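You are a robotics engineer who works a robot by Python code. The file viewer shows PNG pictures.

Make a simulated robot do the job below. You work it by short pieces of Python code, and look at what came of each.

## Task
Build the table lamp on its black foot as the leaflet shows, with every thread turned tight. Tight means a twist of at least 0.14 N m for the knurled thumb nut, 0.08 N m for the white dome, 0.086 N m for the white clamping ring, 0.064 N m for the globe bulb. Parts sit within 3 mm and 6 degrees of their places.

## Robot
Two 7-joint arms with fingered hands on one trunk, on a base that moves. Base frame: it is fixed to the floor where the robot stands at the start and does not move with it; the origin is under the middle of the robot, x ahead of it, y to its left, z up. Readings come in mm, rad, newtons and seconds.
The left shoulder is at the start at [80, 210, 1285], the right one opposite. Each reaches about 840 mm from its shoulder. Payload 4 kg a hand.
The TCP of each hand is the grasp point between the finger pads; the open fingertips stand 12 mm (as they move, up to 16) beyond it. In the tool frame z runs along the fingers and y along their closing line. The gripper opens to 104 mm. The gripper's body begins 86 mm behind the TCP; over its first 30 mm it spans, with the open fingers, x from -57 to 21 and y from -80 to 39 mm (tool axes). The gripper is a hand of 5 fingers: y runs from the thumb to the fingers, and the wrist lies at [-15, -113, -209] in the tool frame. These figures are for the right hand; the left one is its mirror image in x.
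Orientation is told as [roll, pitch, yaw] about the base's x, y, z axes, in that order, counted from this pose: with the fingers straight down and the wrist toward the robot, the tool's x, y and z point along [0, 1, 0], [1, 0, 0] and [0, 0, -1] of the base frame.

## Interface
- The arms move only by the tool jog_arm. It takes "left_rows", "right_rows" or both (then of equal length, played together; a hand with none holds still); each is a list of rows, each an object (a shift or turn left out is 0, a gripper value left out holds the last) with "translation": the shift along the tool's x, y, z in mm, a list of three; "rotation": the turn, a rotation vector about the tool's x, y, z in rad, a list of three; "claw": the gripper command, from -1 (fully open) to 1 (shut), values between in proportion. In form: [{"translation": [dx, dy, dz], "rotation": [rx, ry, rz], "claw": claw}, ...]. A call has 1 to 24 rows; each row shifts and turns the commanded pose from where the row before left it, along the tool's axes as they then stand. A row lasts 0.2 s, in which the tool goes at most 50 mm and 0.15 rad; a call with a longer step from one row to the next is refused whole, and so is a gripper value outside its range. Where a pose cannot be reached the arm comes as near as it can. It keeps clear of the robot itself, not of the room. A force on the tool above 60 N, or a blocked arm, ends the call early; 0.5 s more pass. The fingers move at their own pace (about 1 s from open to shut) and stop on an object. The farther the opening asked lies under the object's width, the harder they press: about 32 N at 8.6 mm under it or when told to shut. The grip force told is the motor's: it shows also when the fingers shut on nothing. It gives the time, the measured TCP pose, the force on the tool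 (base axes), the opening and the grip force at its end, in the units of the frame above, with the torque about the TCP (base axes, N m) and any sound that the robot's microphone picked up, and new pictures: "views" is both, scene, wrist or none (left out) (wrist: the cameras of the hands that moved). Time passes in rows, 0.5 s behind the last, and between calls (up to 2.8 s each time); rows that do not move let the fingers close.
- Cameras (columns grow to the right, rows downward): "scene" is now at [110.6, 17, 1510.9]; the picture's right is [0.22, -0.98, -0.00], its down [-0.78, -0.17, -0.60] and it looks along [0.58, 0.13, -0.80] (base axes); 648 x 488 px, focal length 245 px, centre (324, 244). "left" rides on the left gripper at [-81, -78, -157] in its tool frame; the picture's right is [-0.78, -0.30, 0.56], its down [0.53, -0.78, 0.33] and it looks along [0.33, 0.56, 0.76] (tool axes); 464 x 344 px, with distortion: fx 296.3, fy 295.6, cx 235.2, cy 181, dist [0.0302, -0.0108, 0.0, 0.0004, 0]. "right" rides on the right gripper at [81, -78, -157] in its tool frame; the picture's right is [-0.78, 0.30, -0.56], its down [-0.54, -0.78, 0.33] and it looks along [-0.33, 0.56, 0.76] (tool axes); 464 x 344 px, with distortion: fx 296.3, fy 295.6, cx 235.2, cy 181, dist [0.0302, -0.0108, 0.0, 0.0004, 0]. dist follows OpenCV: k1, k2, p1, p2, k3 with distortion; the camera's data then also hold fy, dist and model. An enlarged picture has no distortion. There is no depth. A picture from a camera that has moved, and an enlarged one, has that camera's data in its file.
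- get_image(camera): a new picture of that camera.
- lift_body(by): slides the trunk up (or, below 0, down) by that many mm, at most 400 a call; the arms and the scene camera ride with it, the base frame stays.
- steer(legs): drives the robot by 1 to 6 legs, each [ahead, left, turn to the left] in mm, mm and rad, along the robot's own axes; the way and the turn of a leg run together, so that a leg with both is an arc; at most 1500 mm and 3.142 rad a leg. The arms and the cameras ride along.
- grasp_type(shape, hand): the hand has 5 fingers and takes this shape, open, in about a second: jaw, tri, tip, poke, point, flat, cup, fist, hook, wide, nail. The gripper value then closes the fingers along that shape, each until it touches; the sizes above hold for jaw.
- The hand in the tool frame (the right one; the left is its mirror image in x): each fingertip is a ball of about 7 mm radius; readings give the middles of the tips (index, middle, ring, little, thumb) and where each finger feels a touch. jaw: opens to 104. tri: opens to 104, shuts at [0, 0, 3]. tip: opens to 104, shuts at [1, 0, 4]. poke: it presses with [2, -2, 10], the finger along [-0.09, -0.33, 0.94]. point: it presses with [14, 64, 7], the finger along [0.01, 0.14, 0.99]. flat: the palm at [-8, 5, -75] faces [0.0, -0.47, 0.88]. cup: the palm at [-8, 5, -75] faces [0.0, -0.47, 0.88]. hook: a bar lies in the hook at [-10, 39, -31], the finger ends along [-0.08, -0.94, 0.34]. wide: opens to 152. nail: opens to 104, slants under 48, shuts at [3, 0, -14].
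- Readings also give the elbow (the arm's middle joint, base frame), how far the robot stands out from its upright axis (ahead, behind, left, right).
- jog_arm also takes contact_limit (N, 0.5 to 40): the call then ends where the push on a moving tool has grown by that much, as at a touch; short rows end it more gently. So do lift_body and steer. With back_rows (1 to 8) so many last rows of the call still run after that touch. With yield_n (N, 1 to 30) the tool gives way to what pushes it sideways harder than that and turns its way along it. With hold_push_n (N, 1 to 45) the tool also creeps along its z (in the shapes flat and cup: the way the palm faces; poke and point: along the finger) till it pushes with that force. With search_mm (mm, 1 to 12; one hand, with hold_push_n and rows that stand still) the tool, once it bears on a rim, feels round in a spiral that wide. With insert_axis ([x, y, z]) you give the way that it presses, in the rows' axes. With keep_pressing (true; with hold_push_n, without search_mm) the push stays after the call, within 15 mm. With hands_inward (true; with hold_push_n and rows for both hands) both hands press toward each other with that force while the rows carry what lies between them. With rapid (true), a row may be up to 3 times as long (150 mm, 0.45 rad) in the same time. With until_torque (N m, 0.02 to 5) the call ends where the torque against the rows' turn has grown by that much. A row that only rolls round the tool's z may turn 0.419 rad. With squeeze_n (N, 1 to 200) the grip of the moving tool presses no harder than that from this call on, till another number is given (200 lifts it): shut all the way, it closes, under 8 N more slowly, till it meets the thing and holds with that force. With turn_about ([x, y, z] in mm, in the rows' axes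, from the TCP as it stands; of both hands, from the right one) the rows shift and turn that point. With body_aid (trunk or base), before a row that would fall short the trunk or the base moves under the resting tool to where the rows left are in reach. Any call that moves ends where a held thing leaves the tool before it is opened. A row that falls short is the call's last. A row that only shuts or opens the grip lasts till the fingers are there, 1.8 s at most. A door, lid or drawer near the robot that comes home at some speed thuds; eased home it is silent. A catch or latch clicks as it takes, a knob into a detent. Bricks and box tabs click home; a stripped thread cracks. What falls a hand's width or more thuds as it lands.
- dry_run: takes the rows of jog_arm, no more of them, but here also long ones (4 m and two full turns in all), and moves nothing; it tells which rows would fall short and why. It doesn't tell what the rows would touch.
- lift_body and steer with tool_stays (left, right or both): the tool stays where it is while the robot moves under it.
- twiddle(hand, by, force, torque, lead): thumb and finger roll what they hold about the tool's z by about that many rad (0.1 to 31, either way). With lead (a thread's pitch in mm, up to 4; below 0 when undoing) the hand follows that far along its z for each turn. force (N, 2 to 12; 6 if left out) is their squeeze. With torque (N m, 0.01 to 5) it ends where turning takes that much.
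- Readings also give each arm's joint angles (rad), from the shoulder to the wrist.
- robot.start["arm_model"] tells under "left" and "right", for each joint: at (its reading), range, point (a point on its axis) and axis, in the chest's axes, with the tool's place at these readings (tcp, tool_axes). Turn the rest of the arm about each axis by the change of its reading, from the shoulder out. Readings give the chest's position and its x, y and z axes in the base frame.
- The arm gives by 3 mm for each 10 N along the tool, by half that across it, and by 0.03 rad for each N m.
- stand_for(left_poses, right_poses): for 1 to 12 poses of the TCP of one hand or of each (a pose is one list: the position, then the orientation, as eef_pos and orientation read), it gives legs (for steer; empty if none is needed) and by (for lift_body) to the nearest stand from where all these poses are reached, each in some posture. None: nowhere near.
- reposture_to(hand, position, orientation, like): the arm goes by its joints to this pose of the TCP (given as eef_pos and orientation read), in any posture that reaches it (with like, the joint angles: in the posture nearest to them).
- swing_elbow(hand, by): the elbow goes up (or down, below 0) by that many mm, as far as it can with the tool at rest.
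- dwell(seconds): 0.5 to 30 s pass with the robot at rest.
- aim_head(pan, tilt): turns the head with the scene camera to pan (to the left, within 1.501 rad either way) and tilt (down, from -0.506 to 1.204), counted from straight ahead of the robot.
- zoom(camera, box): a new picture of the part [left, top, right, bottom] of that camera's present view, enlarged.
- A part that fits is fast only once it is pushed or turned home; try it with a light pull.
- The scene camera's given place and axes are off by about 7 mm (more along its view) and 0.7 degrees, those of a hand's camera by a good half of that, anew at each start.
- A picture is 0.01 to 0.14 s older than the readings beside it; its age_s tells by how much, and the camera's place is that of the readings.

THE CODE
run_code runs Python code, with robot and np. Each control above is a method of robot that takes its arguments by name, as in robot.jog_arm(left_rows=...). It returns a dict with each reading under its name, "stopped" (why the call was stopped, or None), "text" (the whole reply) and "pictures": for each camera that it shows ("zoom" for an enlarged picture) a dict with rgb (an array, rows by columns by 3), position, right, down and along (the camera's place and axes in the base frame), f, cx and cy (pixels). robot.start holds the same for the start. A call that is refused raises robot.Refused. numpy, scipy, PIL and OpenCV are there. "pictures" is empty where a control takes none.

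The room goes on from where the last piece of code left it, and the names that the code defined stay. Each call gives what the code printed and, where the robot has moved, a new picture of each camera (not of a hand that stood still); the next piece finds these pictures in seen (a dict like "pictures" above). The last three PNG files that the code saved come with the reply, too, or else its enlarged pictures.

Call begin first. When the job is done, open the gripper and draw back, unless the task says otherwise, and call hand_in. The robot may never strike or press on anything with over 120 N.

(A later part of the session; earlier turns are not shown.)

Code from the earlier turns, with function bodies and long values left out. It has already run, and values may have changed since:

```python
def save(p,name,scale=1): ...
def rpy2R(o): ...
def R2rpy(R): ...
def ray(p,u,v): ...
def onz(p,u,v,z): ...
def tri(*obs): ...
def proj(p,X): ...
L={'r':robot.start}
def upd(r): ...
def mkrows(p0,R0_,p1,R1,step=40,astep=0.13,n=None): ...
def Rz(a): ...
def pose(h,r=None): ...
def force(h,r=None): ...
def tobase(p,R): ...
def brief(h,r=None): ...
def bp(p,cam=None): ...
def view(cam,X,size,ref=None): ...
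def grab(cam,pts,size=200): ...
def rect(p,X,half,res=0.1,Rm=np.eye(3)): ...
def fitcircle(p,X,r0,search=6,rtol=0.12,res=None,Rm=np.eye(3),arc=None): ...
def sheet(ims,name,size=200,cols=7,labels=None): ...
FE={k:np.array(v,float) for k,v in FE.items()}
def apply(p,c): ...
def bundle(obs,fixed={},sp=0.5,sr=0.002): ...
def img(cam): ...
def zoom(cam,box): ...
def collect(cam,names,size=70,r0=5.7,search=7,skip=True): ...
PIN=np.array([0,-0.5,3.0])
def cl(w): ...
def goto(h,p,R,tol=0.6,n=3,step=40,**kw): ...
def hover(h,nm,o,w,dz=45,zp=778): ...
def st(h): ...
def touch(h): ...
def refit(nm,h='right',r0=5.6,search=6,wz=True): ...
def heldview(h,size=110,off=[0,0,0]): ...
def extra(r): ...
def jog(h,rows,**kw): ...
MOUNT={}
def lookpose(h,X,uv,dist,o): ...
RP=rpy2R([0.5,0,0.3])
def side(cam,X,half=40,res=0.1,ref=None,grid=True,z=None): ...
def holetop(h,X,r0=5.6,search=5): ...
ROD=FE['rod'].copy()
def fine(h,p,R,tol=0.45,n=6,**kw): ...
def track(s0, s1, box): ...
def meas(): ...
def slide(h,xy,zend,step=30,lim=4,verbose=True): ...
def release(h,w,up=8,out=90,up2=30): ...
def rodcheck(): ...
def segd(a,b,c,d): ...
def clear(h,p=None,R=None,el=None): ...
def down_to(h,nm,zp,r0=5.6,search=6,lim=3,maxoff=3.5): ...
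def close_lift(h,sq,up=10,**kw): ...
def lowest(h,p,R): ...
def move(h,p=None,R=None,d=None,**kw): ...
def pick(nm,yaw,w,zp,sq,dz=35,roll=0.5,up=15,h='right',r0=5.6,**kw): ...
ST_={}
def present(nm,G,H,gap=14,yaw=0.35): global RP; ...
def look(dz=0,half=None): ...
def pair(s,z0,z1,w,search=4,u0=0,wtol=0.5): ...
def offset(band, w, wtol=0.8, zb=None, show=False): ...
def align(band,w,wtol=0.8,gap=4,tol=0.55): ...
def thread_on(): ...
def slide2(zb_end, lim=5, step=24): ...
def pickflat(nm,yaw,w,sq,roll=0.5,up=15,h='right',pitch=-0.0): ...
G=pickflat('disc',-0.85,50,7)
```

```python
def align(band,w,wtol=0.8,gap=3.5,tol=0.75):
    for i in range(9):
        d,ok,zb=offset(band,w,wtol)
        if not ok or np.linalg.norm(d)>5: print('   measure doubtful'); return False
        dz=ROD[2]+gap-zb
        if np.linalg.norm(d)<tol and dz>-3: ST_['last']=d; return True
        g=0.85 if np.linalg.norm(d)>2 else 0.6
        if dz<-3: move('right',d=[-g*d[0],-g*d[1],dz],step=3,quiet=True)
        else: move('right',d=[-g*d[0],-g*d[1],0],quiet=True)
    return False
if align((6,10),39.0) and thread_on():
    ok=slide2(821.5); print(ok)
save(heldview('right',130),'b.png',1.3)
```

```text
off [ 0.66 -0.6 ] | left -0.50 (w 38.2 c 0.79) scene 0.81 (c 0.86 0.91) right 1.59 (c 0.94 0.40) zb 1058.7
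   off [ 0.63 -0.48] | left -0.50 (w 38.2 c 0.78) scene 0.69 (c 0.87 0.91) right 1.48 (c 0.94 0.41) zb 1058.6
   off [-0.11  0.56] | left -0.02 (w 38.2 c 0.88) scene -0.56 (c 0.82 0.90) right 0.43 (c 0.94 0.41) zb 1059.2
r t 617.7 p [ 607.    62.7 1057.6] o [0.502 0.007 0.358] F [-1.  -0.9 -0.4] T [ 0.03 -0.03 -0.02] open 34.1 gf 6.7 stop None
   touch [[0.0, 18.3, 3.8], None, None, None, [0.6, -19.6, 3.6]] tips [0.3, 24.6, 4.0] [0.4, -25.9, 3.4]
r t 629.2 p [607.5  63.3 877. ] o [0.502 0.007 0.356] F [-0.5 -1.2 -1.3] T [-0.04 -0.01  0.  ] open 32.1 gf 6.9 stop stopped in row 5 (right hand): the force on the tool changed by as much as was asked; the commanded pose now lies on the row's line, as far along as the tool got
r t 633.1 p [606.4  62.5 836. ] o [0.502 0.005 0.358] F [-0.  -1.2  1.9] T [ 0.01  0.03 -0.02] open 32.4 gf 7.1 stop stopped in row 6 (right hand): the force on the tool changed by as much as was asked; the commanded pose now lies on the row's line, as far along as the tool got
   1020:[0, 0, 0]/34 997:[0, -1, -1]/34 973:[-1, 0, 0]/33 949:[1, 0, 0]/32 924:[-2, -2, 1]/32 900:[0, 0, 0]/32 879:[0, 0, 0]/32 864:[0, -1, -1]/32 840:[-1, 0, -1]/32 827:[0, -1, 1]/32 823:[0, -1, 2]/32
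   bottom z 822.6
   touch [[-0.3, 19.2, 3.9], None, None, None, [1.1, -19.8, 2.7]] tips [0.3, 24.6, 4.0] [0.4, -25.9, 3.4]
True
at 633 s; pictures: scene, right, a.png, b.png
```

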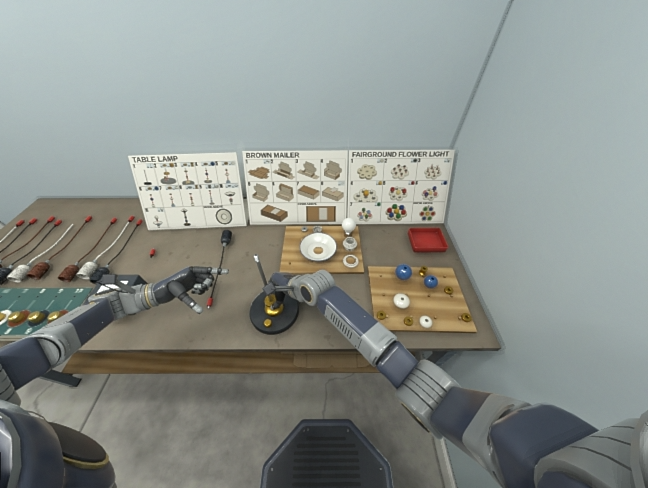

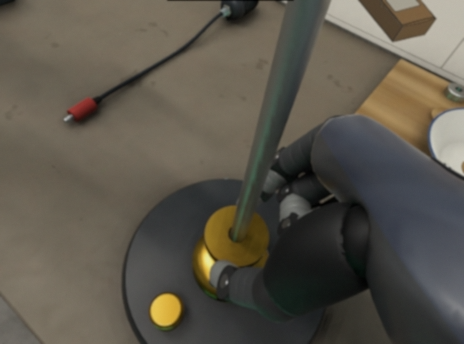

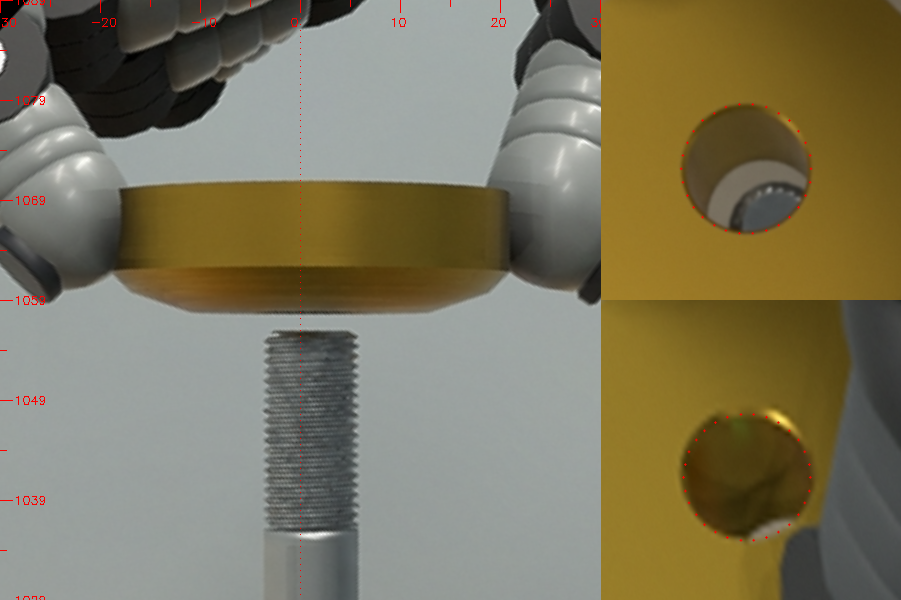

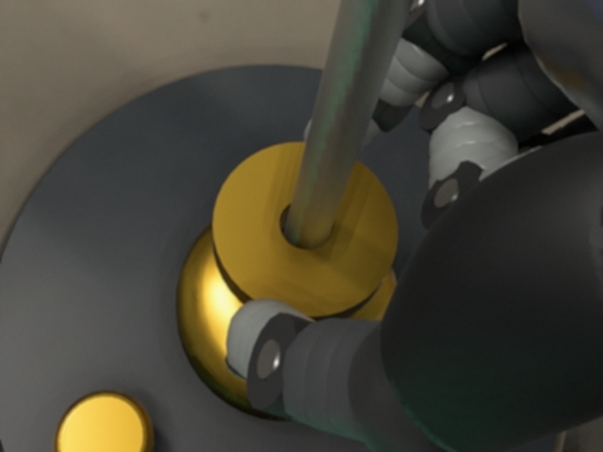

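```python
release('right',56)
G=pick('ball',-0.3,68,796.5,9,dz=45)
save(heldview('right',100),'b.png',1.3)
if G is not None and L['r']['right_opening']>40:
    ST_['stack']=834; ST_['dz']=0
    s=present('ball',G,52)
```

```text
r t 640.0 p [641.3 -26.7 871.2] o [0.502 0.005 0.358] F [-0.7  0.1 -0.6] T [ 0.    0.01 -0.02] open 61.7 gf 0.0 stop None
   seen ball [-0.5 -0.6  0. ] r 5.56 sc 0.98
r t 647.8 p [ 727.8 -382.5  799.1] o [ 0.504 -0.002 -0.303] F [-0.5 -0.6  1.4] T [ 0.02 -0.03  0.01] open 74.5 gf 0.0 stop None
   touch [None, [-7.8, 3.1, -23.2], None, None, None] tips [-0.2, 42.6, 4.4] [-0.1, -42.4, 2.6]
   pinch [ 727.8 -381.   796.5]
r t 649.5 p [ 726.8 -382.2  799.5] o [ 0.501  0.    -0.301] F [ 0.   0.  -0.3] T [0.   0.03 0.01] open 53.8 gf 8.8 stop None
   touch [[-0.4, 30.0, 3.2], None, None, None, [1.3, -27.4, 1.6]] tips [-0.2, 34.0, 3.3] [0.0, -33.2, 2.9]
r t 651.4 p [ 728.6 -380.6  814.4] o [ 0.501 -0.001 -0.301] F [-1.1 -0.6 -1.8] T [ 0.01 -0.    0.  ] open 51.9 gf 9.2 stop None
   touch [[-0.7, 30.0, 3.0], None, None, None, [1.4, -27.3, 2.4]] tips [-0.2, 34.0, 3.3] [0.4, -32.3, 3.1]
r t 652.9 p [ 728.5 -380.5  814.3] o [ 0.501 -0.001 -0.301] F [ 0.2  0.  -2. ] T [ 0.02 -0.01 -0.02] open 51.9 gf 8.8 stop None
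   in hand [-0.1 -1.6  0. ] 0.98
r t 662.8 p [ 604.7   63.7 1098.1] o [0.5   0.011 0.358] F [ 0.   0.1 -1.4] T [-0.02 -0.   -0.04] open 50.8 gf 9.1 stop None
   touch [[0.0, 29.0, 2.2], None, None, None, [1.3, -26.9, 1.8]] tips [-0.4, 33.8, 4.2] [-0.1, -32.4, 2.5]
   by reading: top-rod [0.26 1.5 ] bottom z 1068.7
   right: top-rod [-1.05  3.63] lateral 3.76 along [-0.36  0.93] r 5.55 sc 0.99
   scene: top-rod [0.76 4.64] lateral 3.94 along [-0.4   0.91] r 5.47 sc 0.96
at 663 s; pictures: scene, right, b.png, a.png
```

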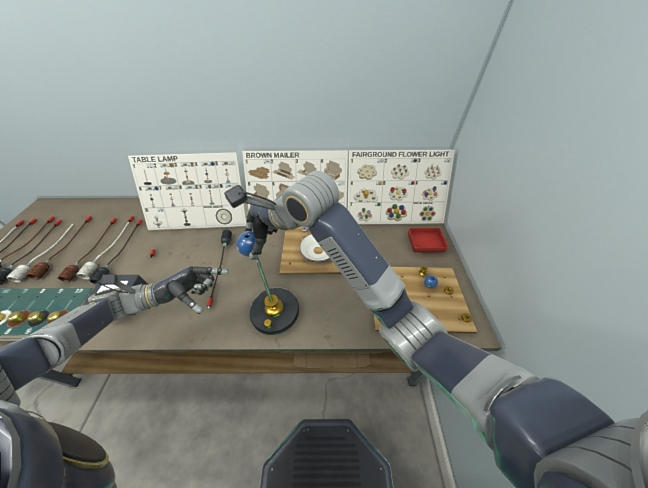

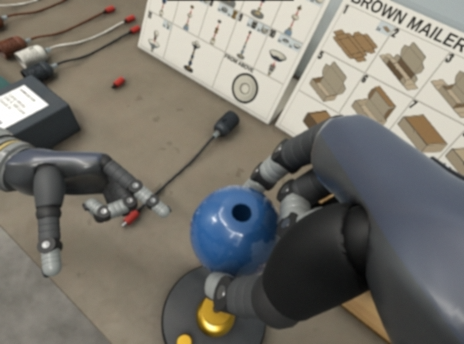

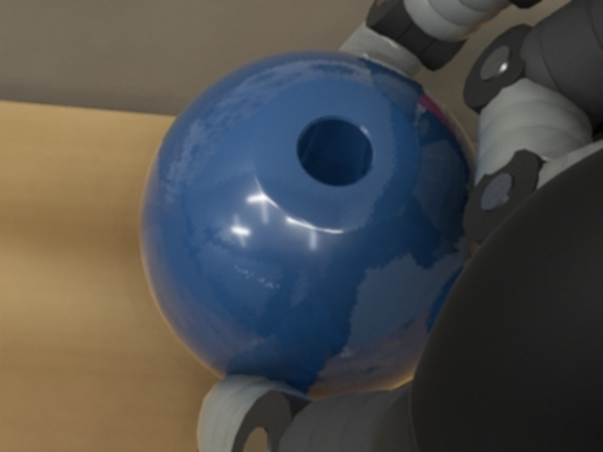

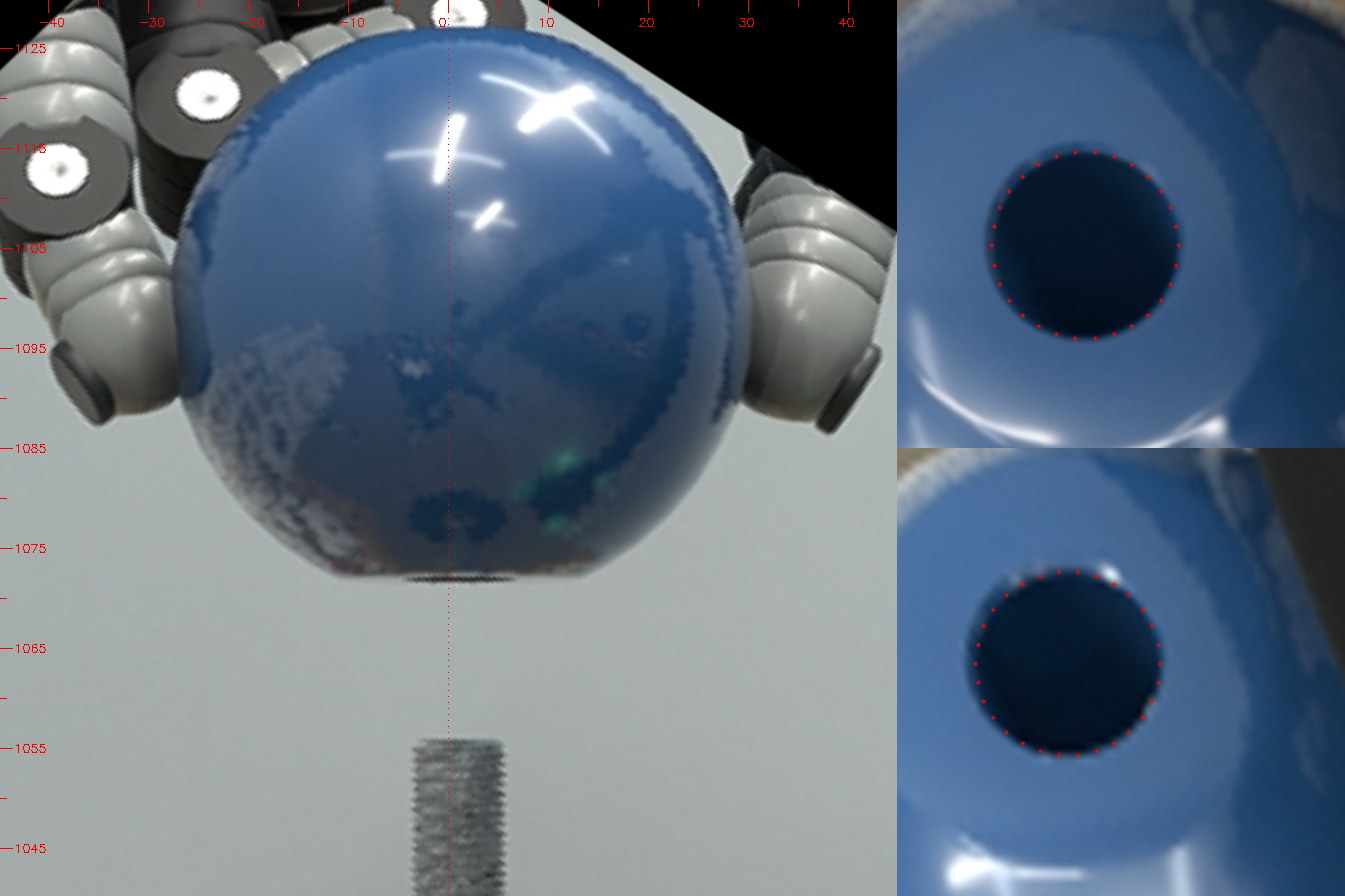

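```python
def fitsphere(z,X,r0,search=5):
    d=np.array(X)-z['position']; D=np.linalg.norm(d); d/=D
    a=np.cross(d,[0,0,1.]); a/=np.linalg.norm(a); b=np.cross(a,d)
    return fitcircle(z,X,r0,search=search,rtol=0.05,res=0.15,Rm=np.stack([b,-a,d],1))
def tiltcheck(r0,H,zb):
    p,R=pose('right'); Xt=p+R@ST_['HT']; Xt[2]=zb+H; Xc=Xt-[0,0,H/2]; ims=[]
    for cam in ('scene','right'):
        z=view(cam,Xc,r0*3.6); f=fitcircle(z,Xt,5.5,search=6); g=fitsphere(z,Xc,r0,search=6); ims.append(g['vis'])
        d=Xt-z['position']; d[2]=0; d/=np.linalg.norm(d); e=np.array([-d[1],d[0],0])
        print(cam,'top-centre lateral (left +) %.2f'%((f['X']-g['X'])@e),'r %.2f sc %.2f %.2f'%(g['r'],g['score'],f['score']))
    sheet(ims,'b.png',size=450)
tiltcheck(29,52,1071.3)
save(heldview('right',100),'c.png',1.3)
```

```text
scene top-centre lateral (left +) 0.45 r 28.93 sc 0.54 0.97
right top-centre lateral (left +) -1.08 r 27.98 sc 0.66 0.99
at 663 s; pictures: b.png, c.png
```

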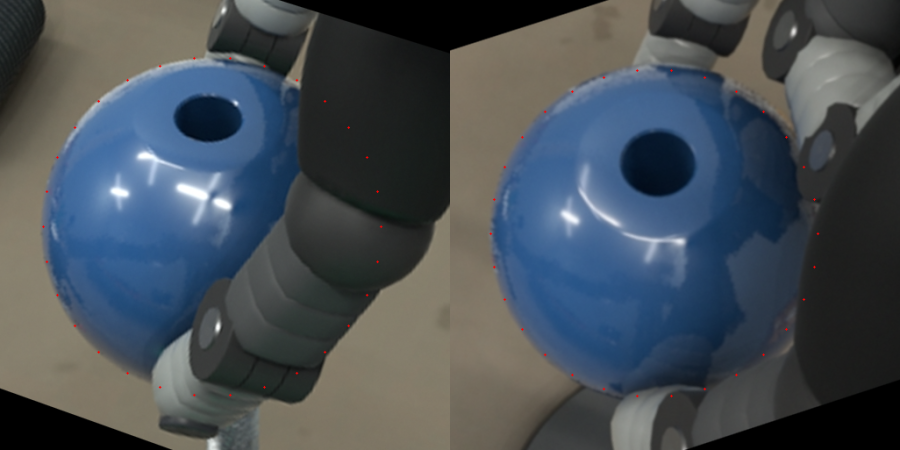

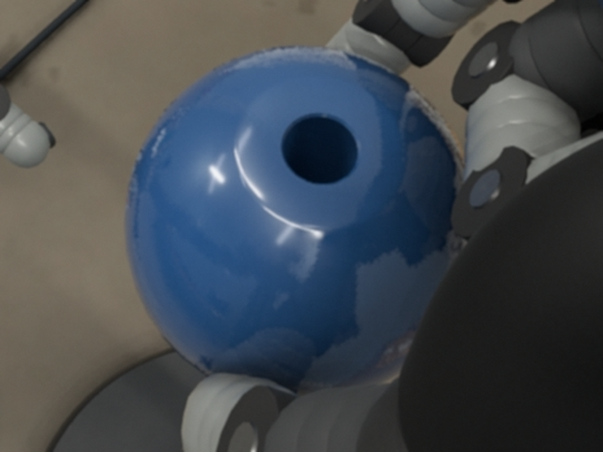

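```python
ST_['dz']=2.0
p,R=pose('right'); Xt=p+R@ST_['HT']; ST_['HT']=ST_['HT']+R.T@np.array([0,1.5,2.0]); ST_['dz']=0
if align((23,29),57.4,wtol=1.2) and thread_on():
    ok=slide2(833.5); print(ok)
save(heldview('right',130),'b.png',1.3)
```

```text
off [-1.35  3.69] | left 0.46 (w 57.6 c 0.87) scene -3.92 (c 0.97 0.87) right 0.18 (c 0.99 0.90) zb 1070.7
   off [-0.47  0.78] | left 0.28 (w 57.3 c 0.78) scene -0.91 (c 0.97 0.90) right 0.08 (c 0.99 0.88) zb 1061.3
   off [-0.57  0.94] | left 0.34 (w 57.3 c 0.75) scene -1.09 (c 0.96 0.89) right 0.08 (c 0.99 0.88) zb 1061.3
   off [-0.32  0.02] | left 0.31 (w 56.9 c 0.84) scene -0.15 (c 0.97 0.88) right 0.22 (c 0.99 0.88) zb 1059.7
r t 667.0 p [ 606.2   60.2 1073. ] o [0.5   0.011 0.355] F [ 0.7  0.6 -1. ] T [ 0.03 -0.   -0.02] open 50.8 gf 9.0 stop None
   touch [[0.3, 30.4, 3.0], None, None, None, [1.9, -27.6, 2.2]] tips [-0.4, 33.8, 4.2] [0.3, -31.6, 3.7]
r t 681.8 p [604.5  59.1 860.4] o [0.501 0.011 0.356] F [ 0.  -0.9  0.2] T [-0.01 -0.02  0.  ] open 50.5 gf 9.0 stop stopped in row 6 (right hand): the force on the tool changed by as much as was asked; the commanded pose now lies on the row's line, as far along as the tool got
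   1023:[0, 0, -1]/51 999:[0, 0, -1]/51 976:[0, 0, -2]/51 952:[0, -2, 0]/51 928:[1, 0, 0]/50 905:[0, 0, -1]/50 879:[1, 0, -1]/50 855:[1, 0, -2]/50 840:[0, 0, -1]/50 833:[0, -1, 0]/50
   bottom z 833.0
   touch [[-0.6, 29.9, 3.1], None, None, None, [1.3, -27.1, 2.3]] tips [-0.4, 33.8, 4.2] [1.2, -32.2, 2.3]
True
at 682 s; pictures: scene, right, a.png, b.png
```

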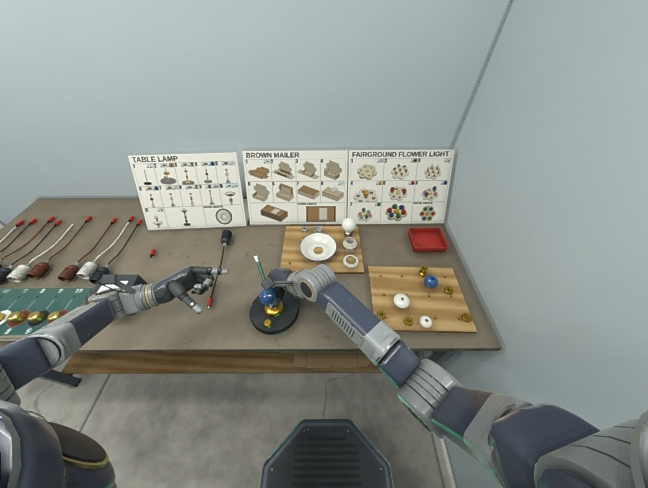

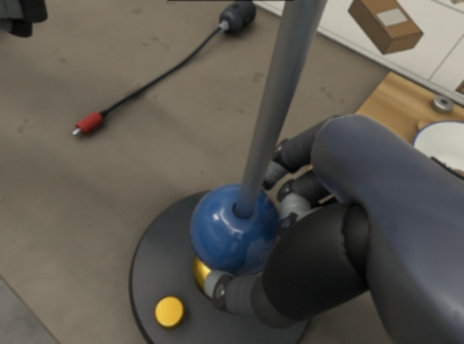

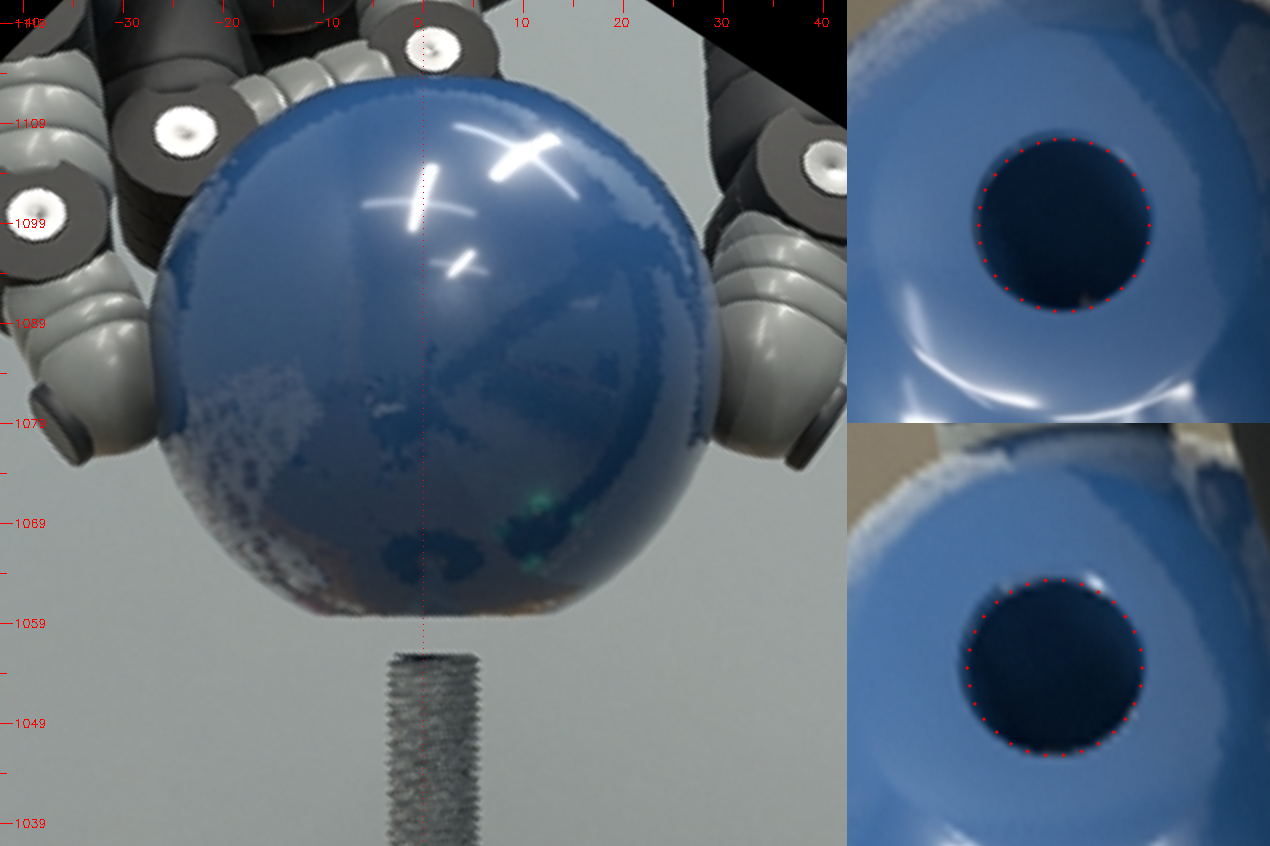

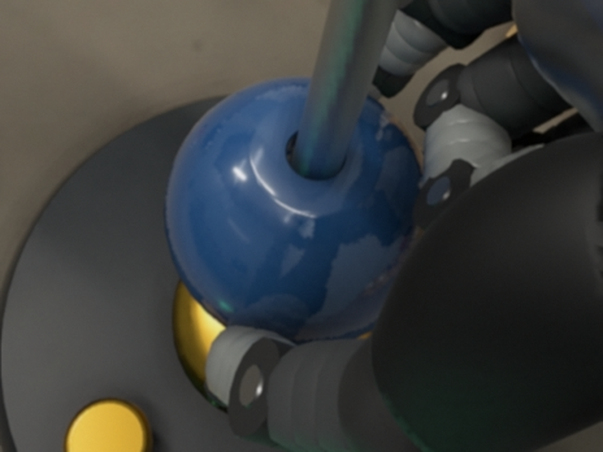

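```python
release('right',72)
so=collect('scene',['ring1','ring2','ring3','ring4','egg','bun','bun2','spool2','rod'],size=120,search=6)
for f in so: print(f['name'],(f['X']-FE[f['name']]).round(1),round(f['score'],2))
f=so[0]
if f['score']>0.7: FE['ring1']=f['X']
G=pickflat('ring1',-0.45,38,6)
save(heldview('right',80),'b.png',1.3)
if G is not None:
    upd(robot.dwell(seconds=6)); brief('right'); touch('right'); save(heldview('right',80),'c.png',1.3)
```

```text
r t 688.8 p [641.1 -27.3 898. ] o [0.501 0.009 0.356] F [ 0.9 -1.1  0.1] T [0.01 0.02 0.01] open 74.4 gf 0.0 stop None
ring1 [ 3.1 -2.6  0. ] 0.25
ring2 [ 1.3 -2.3  0. ] 0.03
ring3 [0.2 0.2 0. ] 0.91
ring4 [0.7 0.3 0. ] 0.91
egg [0.2 0.1 0. ] 0.96
bun [-0.  -0.2  0. ] 0.23
bun2 [0.1 0.1 0. ] 0.98
spool2 [0.2 0.1 0. ] 0.96
rod [-0.1 -0.1  0. ] 0.97
   seen ring1 [-0.7  0.3  0. ] r 5.58 sc 0.97
r t 697.2 p [ 578.2 -281.1  789.5] o [ 0.501 -0.001 -0.455] F [-0.2  0.1 -0.1] T [ 0.01 -0.02  0.02] open 39.4 gf 0.0 stop None
   touch None tips [0.5, 28.1, 3.7] [0.0, -28.0, 3.2]
   pinch [ 578.4 -279.6  786.9]
r t 699.0 p [ 577.  -281.6  785.4] o [ 0.501  0.    -0.455] F [ 0.2 -0.6  0.4] T [ 0.    0.01 -0.01] open 39.7 gf 0.1 stop stopped in row 7 (right hand): the force on the tool changed by as much as was asked; the commanded pose now lies on the row's line, as far along as the tool got
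   touch [None, None, None, None, [-4.4, -29.2, 11.0]] tips [0.5, 28.1, 3.7] [0.4, -28.1, 3.4]
r t 701.1 p [ 577.5 -281.3  785.5] o [ 0.501 -0.001 -0.455] F [0.1 0.5 4.2] T [ 0.01 -0.   -0.03] open 20.6 gf 5.4 stop None
   touch [[-0.8, 13.3, 6.3], None, None, None, [-1.0, -15.4, 4.8]] tips [0.1, 16.3, 3.2] [1.6, -20.8, 2.7]
r t 703.1 p [ 577.  -281.2  798.9] o [ 0.501 -0.001 -0.455] F [ 0.6  0.2 -0.2] T [-0.01 -0.    0.01] open 18.0 gf 2.7 stop None
   touch [[-1.0, 8.3, 4.8], None, None, None, [-5.1, -17.1, 11.6]] tips [0.9, 13.8, 2.7] [0.4, -15.8, 2.3]
r t 704.6 p [ 577.2 -281.2  798.9] o [ 0.501 -0.001 -0.455] F [-0.2  0.4  0.1] T [-0.03 -0.04  0.01] open 18.1 gf 2.8 stop None
r t 710.6 p [ 577.2 -281.2  798.9] o [ 0.501 -0.001 -0.455] F [0.3 0.1 0.1] T [-0.03  0.01  0.  ] open 18.1 gf 3.2 stop None
   touch [[-1.6, 9.1, 5.6], None, None, None, [-4.8, -17.3, 11.5]] tips [0.9, 13.8, 2.7] [0.4, -15.8, 2.3]
at 711 s; pictures: scene, right, b.png, c.png
```

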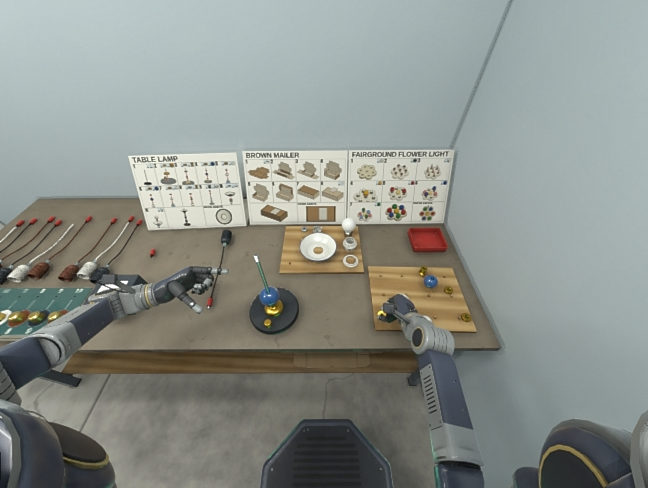

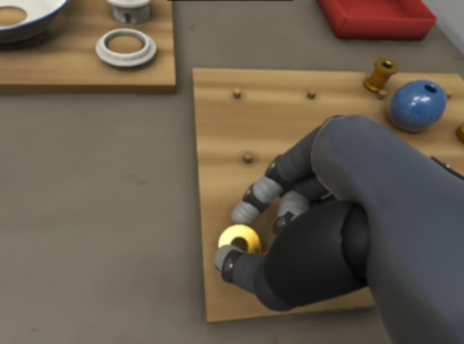

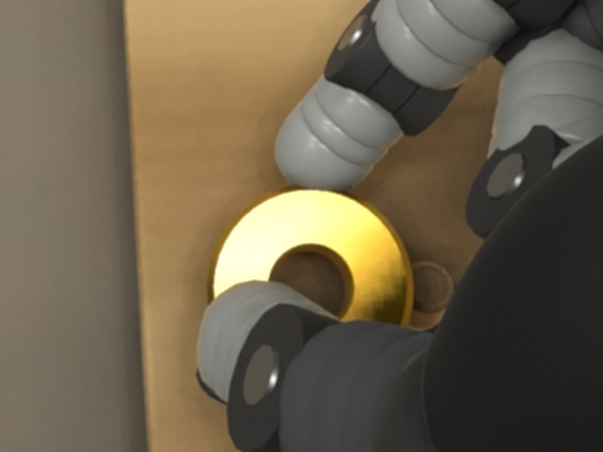

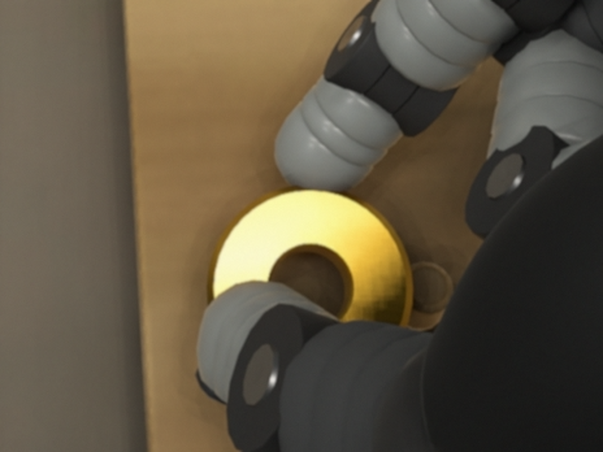

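```python
r=move('right',d=[0,0,-12],step=1.2,contact_limit=1.8); touch('right')
jog('right',[{'claw':cl(40)},{},{}])
move('right',d=[0,0,28],step=8)
refit('ring1'); print(FE['ring1'])
save(view('right',FE['ring1'],100),'b.png',1.3)
```

```text
r t 712.8 p [ 578.3 -280.1  790.2] o [ 0.501 -0.001 -0.455] F [-0.1 -0.3  0.6] T [ 0.    0.01 -0.02] open 18.5 gf 2.7 stop stopped in row 9 (right hand): the force on the tool changed by as much as was asked; the commanded pose now lies on the row's line, as far along as the tool got
   touch [[-1.4, 9.6, 3.7], None, None, None, [-2.1, -15.7, 9.6]] tips [0.2, 14.4, 3.7] [1.9, -16.1, 2.7]
r t 715.6 p [ 577.3 -280.   818.1] o [ 0.501 -0.001 -0.455] F [ 0.7  0.4 -0.3] T [ 0.01 -0.   -0.01] open 41.5 gf 0.1 stop None
   ring1 right [-5.6  0.2  0. ] r 5.6 sc 0.94
   ring1 scene [-3.5  0.7  0. ] r 4.86 sc 0.34
[ 573.201 -281.006  779.8  ]
at 716 s; pictures: scene, right, b.png
```

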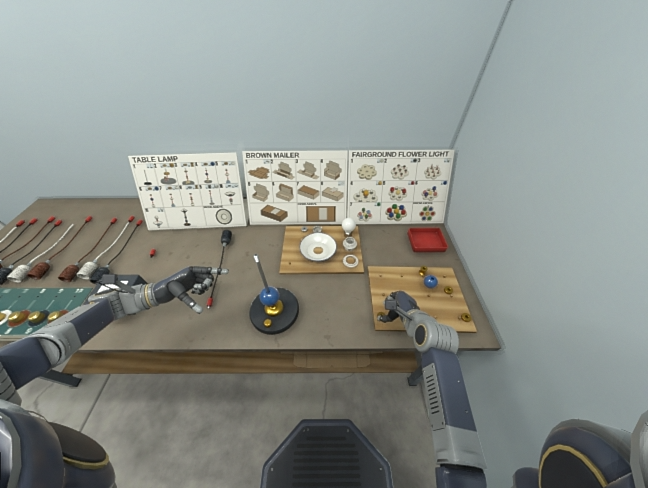

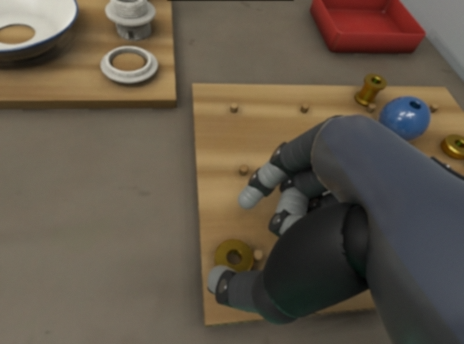

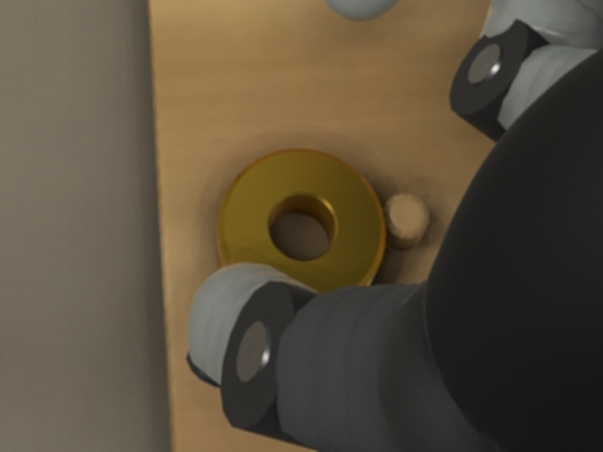

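```python
NP=np.array([2.0,-0.3,-14.0])
def nailpick(nm,yaw,h='right',w=38,sq=5,r0=5.6,board=770.5):
    R=rpy2R([0,0,yaw]); X=FE[nm]; NPh=NP*[1 if h=='right' else -1,1,1]
    p0,_=pose(h); zt=max(p0[2],860)
    move(h,p=[p0[0],p0[1],zt],quiet=True)
    if L['r'][h+'_shape']!='nail': upd(robot.grasp_type(shape='nail',hand=h))
    jog(h,[{'claw':cl(w)}])
    move(h,p=[X[0],X[1],zt],R=R,quiet=True)
    move(h,p=np.array([X[0],X[1],board+35])-R@NPh,R=R,step=15,quiet=True)
    f=collect(h,[nm],search=6,skip=False,r0=r0)[0]; off=f['X']-X; print('   seen',nm,off.round(1),'r %.2f sc %.2f'%(f['r'],f['score']))
    if f['score']<0.7 or np.linalg.norm(off)>3.5: print('NOT AS EXPECTED'); return None
    p,R_=pose(h); d=np.array([f['X'][0],f['X'][1],board+13])-(p+R_@NPh)
    move(h,d=[d[0],d[1],-3],quiet=True,contact_limit=3); move(h,d=[0,0,d[2]+3],step=4,contact_limit=3,quiet=True)
    r=move(h,d=[0,0,-9],step=1.2,contact_limit=2.5); touch(h)
    return close_lift(h,sq,up=14,hold_push_n=3)
G=nailpick('ring1',0.0)
save(view('right',pose('right')[0]+[0,0,12],90),'b.png',1.3)
```

```text
seen ring1 [ 0.6 -1.2  0. ] r 5.53 sc 0.85
r t 726.6 p [ 576.6 -284.6  766.5] o [ 0.002 -0.005 -0.006] F [1.  0.8 1.8] T [ 0.01 -0.04  0.03] open 40.1 gf 0.0 stop stopped in row 8 (right hand): the force on the tool changed by as much as was asked; the commanded pose now lies on the row's line, as far along as the tool got
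   touch [[5.5, 24.8, -6.2], None, None, None, None] tips [1.1, 26.4, -14.0] [2.0, -28.3, -14.0]
r t 728.5 p [ 575.1 -286.   764.8] o [ 0.    -0.006 -0.006] F [-0.8  1.   3.4] T [ 0.03 -0.03  0.  ] open 23.2 gf 5.4 stop None
   touch [[4.4, 12.6, -12.6], None, None, None, [3.1, -14.7, -14.1]] tips [2.9, 17.7, -14.1] [2.8, -20.5, -15.8]
r t 730.5 p [ 574.8 -285.2  776.7] o [ 0.002 -0.003 -0.005] F [0.3 0.3 0.3] T [0.01 0.02 0.01] open 22.6 gf 5.4 stop None
   touch [[3.8, 13.3, -13.2], None, None, None, [3.6, -15.3, -14.1]] tips [2.1, 17.3, -12.4] [2.8, -20.5, -15.8]
r t 732.0 p [ 574.6 -285.4  777.1] o [ 0.002 -0.003 -0.005] F [ 0.5  0.9 -0.1] T [0.02 0.01 0.  ] open 22.6 gf 4.5 stop None
at 732 s; pictures: scene, right, b.png
```

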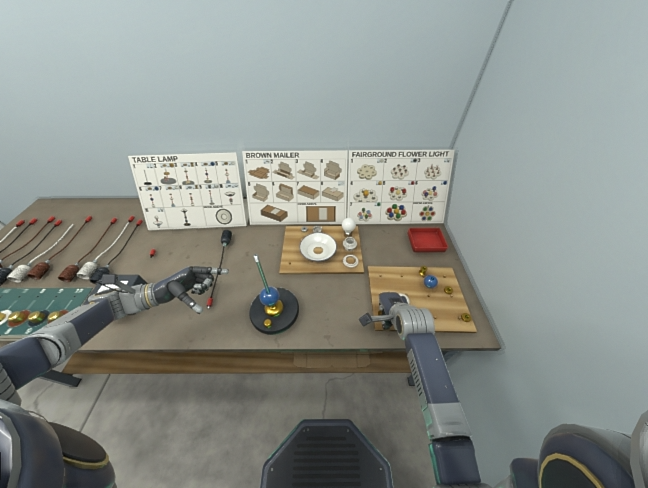

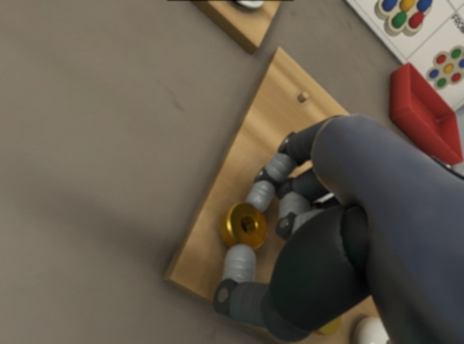

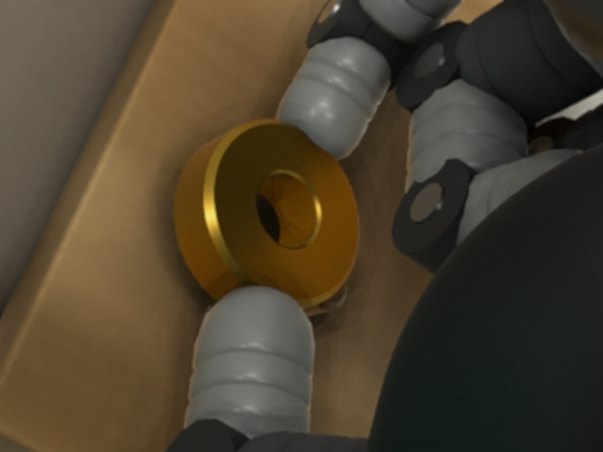

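```python
def inhand(h,nm,G,r0=5.6,size=70,search=6):
    p,R=pose(h); Xt=p+R@(G[1].T@(FE[nm]-G[0])); z=view(h,Xt,size)
    f=fitcircle(z,Xt,r0,search=search); print('   in hand',(f['X']-Xt).round(1),'r %.2f sc %.2f'%(f['r'],f['score']))
    # use the picture's own camera pose, so that reading noise cancels
    t,M=MOUNT[h]; Rc=np.stack([z['right'],z['down'],z['along']],1)@M.T; pc=z['position']-Rc@t
    return Rc.T@(f['X']-pc),f
HTn,f=inhand('right','ring1',G); print(HTn)
f2=fitcircle(f['p'],f['X'],13,search=2,rtol=0.08); print(f2['X']-f['X'],f2['r'],f2['score'])
sheet([f['vis'],f2['vis']],'a.png',size=350)
```

```text
in hand [1.3 0.1 0. ] r 5.42 sc 0.80
[  6.384  -1.677 -15.992]
[ 0.311 -0.291  0.   ] 12.948415248952848 0.8746052384376526
at 732 s; pictures: a.png
```

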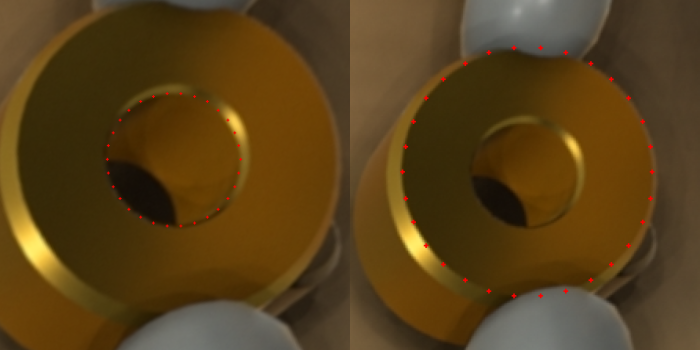

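```python
def setdown(nm,HT,H,X,h='right',w=40):
    p,R=pose(h); tg=np.array(X)+[0,0,H]-R@HT
    zc=max(tg[2]+22,p[2])
    move(h,p=[p[0],p[1],zc],step=8,quiet=True); move(h,p=[tg[0],tg[1],zc],step=20,quiet=True)
    move(h,p=tg+[0,0,7],step=5,quiet=True,contact_limit=3); brief(h); touch(h)
    r=move(h,d=[0,0,-11],step=1.2,contact_limit=1.8); touch(h); print('   z vs plan %.1f'%(pose(h)[0][2]-tg[2]))
    jog(h,[{'claw':cl(w)},{},{}]); move(h,d=[0,0,35],step=8,quiet=True)
    FE[nm]=np.array(X)+[0,0,H]
setdown('ring1',HTn,10,FE['bun2'])
upd(robot.grasp_type(shape='tip',hand='right')) if pose('right')[0][2]>815 else print('low')
move('right',p=[553,-414,845],R=[0.5,0,-0.4],step=15)
refit('ring1'); print(FE['ring1'])
save(view('right',FE['ring1'],100),'b.png',1.3); save(view('scene',FE['ring1'],150),'a.png',1.2)
```

```text
r t 736.3 p [ 553.1 -422.3  789.1] o [ 0.002 -0.003 -0.005] F [0.4 0.1 0. ] T [-0.03  0.   -0.02] open 22.2 gf 4.9 stop None
   touch [[3.2, 12.9, -14.5], None, None, None, [3.2, -14.7, -13.8]] tips [2.9, 17.8, -14.8] [1.6, -21.1, -13.8]
r t 737.9 p [ 554.7 -422.5  785.8] o [ 0.002 -0.003 -0.005] F [ 0.1 -0.3  1.2] T [-0.    0.01  0.  ] open 22.2 gf 4.9 stop stopped in row 6 (right hand): the force on the tool changed by as much as was asked; the commanded pose now lies on the row's line, as far along as the tool got
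   touch [[2.8, 13.1, -13.1], None, None, None, [2.6, -14.6, -14.9]] tips [2.9, 17.8, -14.8] [2.0, -20.6, -15.3]
   z vs plan 2.0
r t 743.4 p [ 553.3 -413.9  847.8] o [ 0.504  0.001 -0.398] F [-0.3 -0.2 -0.2] T [ 0.01 -0.03 -0.01] open 98.1 gf 0.0 stop None
   ring1 right [ 1.3 -2.6  0. ] r 5.5 sc 0.89
   ring1 scene [ 0.6 -3.   0. ] r 5.49 sc 0.68
[ 553.909 -416.797  799.819]
at 743 s; pictures: scene, right, b.png, a.png
```

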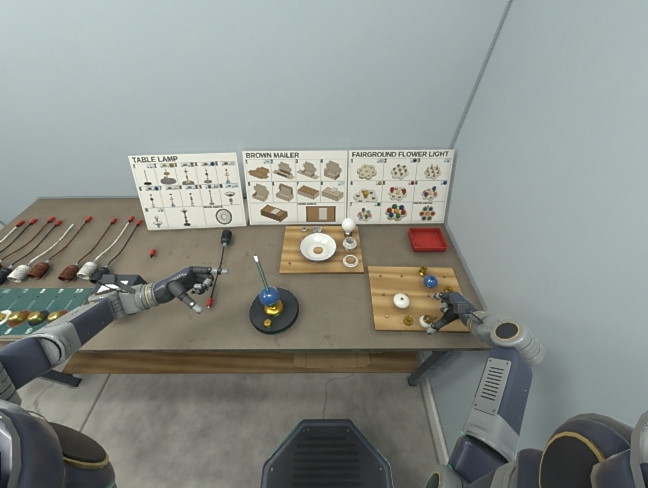

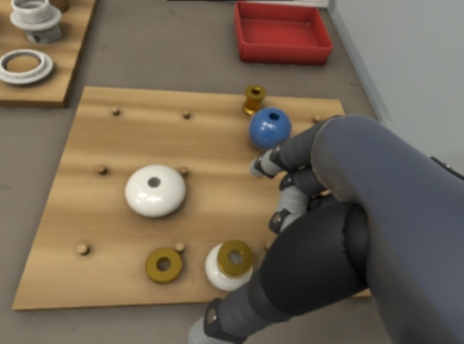

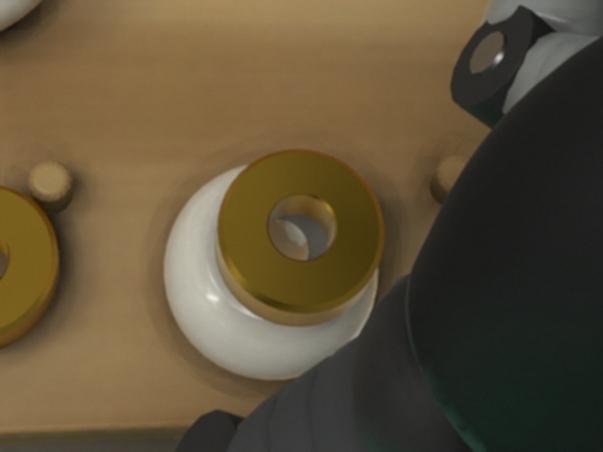

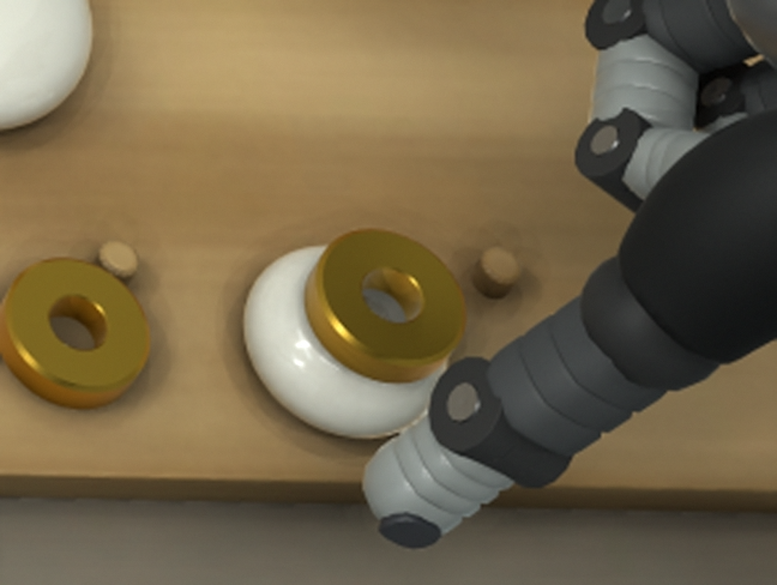

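```python
def present(nm,G,H,gap=14,yaw=0.35):
    global RP
    RP=rpy2R([R2rpy(G[1])[0].round(1),0,yaw])
    HT,f=inhand('right',nm,G); ST_.update(HT=HT,H=H,nm=nm,dz=0); p,R=pose('right')
    move('right',p=[p[0],p[1],max(p[2],860+H/2)],step=15,quiet=True)
    move('right',p=[600,-150,1020],R=[R2rpy(RP)[0],0,0],step=25,quiet=True)
    tg=np.array([ROD[0],ROD[1],ROD[2]+gap+H])-RP@HT
    move('right',p=tg+[5,-70,8],R=RP,step=25,quiet=True)
    move('right',p=tg+[0,0,8],R=RP,step=15,quiet=True)
    move('right',p=tg,R=RP,step=3); touch('right')
    return look()
def regrip(nm,yaw,zp,sq=7,w=42):
    R=rpy2R([0.5,0,yaw]); jog('right',[{'claw':cl(w)}])
    move('right',p=np.array([FE[nm][0],FE[nm][1],zp+24])-R@PIN,R=R,step=10,quiet=True)
    if not down_to('right',nm,zp): return None
    return close_lift('right',sq,up=12)
G=regrip('ring1',-0.4,796.3)
if G is not None and L['r']['right_opening']>20:
    ST_['stack']=886
    s=present('ring1',G,10)
```

```text
seen ring1 [-1.3 -0.1  0. ] r 5.59 sc 0.91
r t 748.3 p [ 552.  -420.3  797.6] o [ 0.5    0.002 -0.405] F [ 0.1 -0.5  0.3] T [-0.04  0.02  0.01] open 44.4 gf 0.0 stop None
   touch None tips [1.4, 29.1, 4.6] [-0.4, -29.9, 2.7]
   pinch [ 552.1 -418.7  795. ]
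r t 750.0 p [ 551.7 -420.1  797.5] o [ 0.5    0.002 -0.405] F [-0.4  0.2  0.3] T [ 0.01 -0.   -0.01] open 22.6 gf 7.1 stop None
   touch [[-0.2, 14.2, 4.8], None, None, None, [0.0, -13.6, 2.7]] tips [0.5, 19.1, 3.8] [0.0, -19.0, 2.6]
r t 751.9 p [ 552.7 -420.   810.8] o [ 0.5    0.002 -0.405] F [ 0.6 -1.4 -0.5] T [ 0.01 -0.    0.01] open 22.6 gf 7.2 stop None
   touch [[-0.2, 14.2, 3.4], None, None, None, [-0.1, -13.8, 3.7]] tips [0.5, 19.1, 3.8] [0.0, -19.0, 2.6]
r t 753.4 p [ 552.7 -420.   810.7] o [ 0.5    0.002 -0.405] F [-0.1  0.   0.3] T [ 0.03  0.01 -0.01] open 22.6 gf 6.7 stop None
   in hand [-1.6 -0.8  0. ] r 5.56 sc 0.93
r t 763.0 p [ 605.7   59.2 1074.2] o [ 0.5   -0.003  0.356] F [ 0.5 -0.1 -0.7] T [ 0.01 -0.04  0.01] open 20.7 gf 6.9 stop None
   touch [[-0.7, 14.4, 3.6], None, None, None, [0.3, -14.0, 3.4]] tips [0.5, 19.1, 3.8] [-0.5, -19.0, 3.1]
   by reading: top-rod [-2.89  0.2 ] bottom z 1069.0
   right: top-rod [-0.52 -0.17] lateral 0.06 along [-0.42  0.91] r 5.80 sc 0.94
   scene: top-rod [-1.68 -1.03] lateral -0.26 along [-0.4   0.91] r 5.58 sc 0.85
at 763 s; pictures: scene, right, a.png
```

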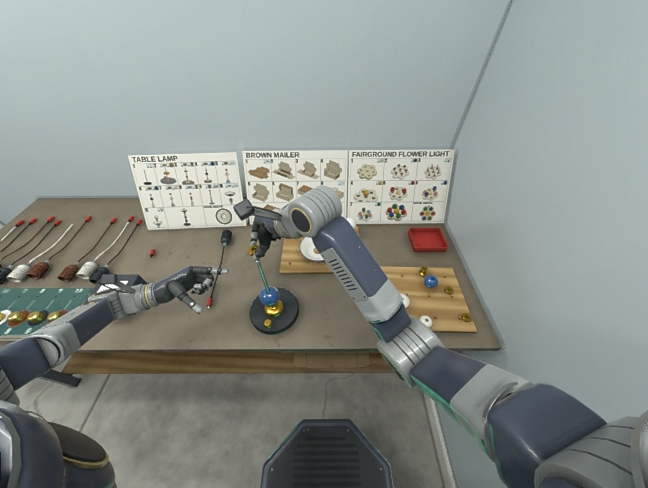

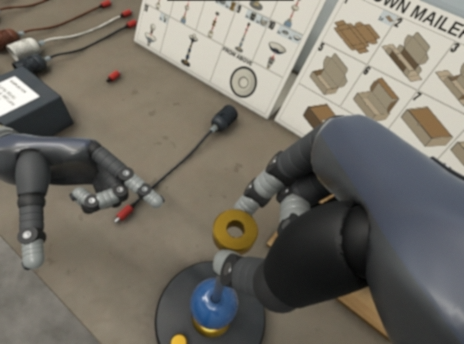

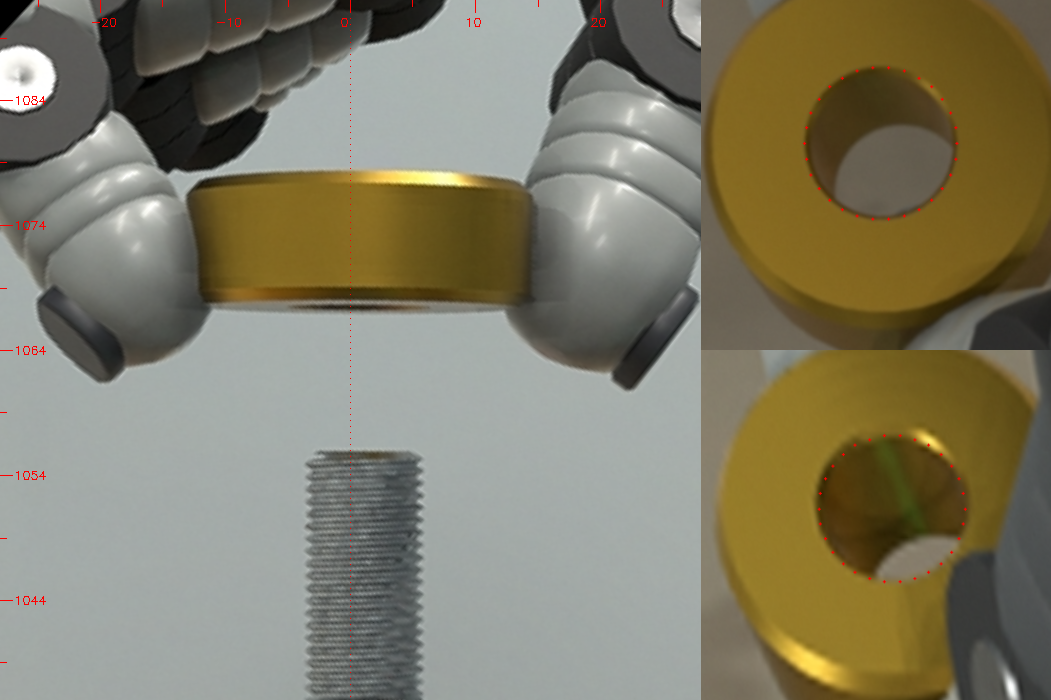

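```python
ST_['dz']=-1
if align((5,8.5),27.4) and thread_on():
    ok=slide2(886.5); print(ok)
save(heldview('right',110),'b.png',1.3)
```

```text
off [ 0.24 -0.16] | left -0.20 (w 27.4 c 0.93) scene 0.25 (c 0.86 0.90) right 0.37 (c 0.95 0.69) zb 1068.0
   off [ 0.28 -0.33] | left -0.20 (w 27.6 c 0.86) scene 0.41 (c 0.83 0.90) right 0.56 (c 0.93 0.65) zb 1057.8
r t 766.0 p [ 606.8   59.9 1050.3] o [ 0.5   -0.001  0.356] F [0.1 0.2 0. ] T [0.   0.01 0.  ] open 20.7 gf 6.7 stop None
   touch [[-0.3, 14.2, 4.1], None, None, None, [0.7, -13.1, 2.4]] tips [0.5, 19.1, 3.8] [-0.5, -19.0, 3.1]
r t 767.4 p [ 607.1   60.  1041.9] o [ 0.503 -0.005  0.358] F [ 0.1  0.6 -0.6] T [ 0.02 -0.02  0.01] open 21.8 gf 7.1 stop stopped in row 4 (right hand): the force on the tool changed by as much as was asked; the commanded pose now lies on the row's line, as far along as the tool got
r t 777.4 p [607.6  59.7 892.6] o [0.498 0.002 0.358] F [-0.9  0.1 -1.3] T [ 0.01 -0.05 -0.05] open 22.1 gf 7.1 stop stopped in row 6 (right hand): the force on the tool changed by as much as was asked; the commanded pose now lies on the row's line, as far along as the tool got
   1037:[0, 1, -1]/22 1012:[0, 0, 0]/22 989:[0, 1, 0]/22 966:[0, 0, -1]/22 940:[-1, -1, 0]/22 916:[0, -1, 0]/22 893:[1, 0, 1]/22 887:[-1, 0, -1]/22
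   bottom z 887.4
   touch [[0.3, 13.4, 5.9], None, None, None, [1.0, -13.7, 2.8]] tips [-0.2, 17.2, 3.9] [0.9, -19.3, 3.0]
True
at 777 s; pictures: scene, right, a.png, b.png
```

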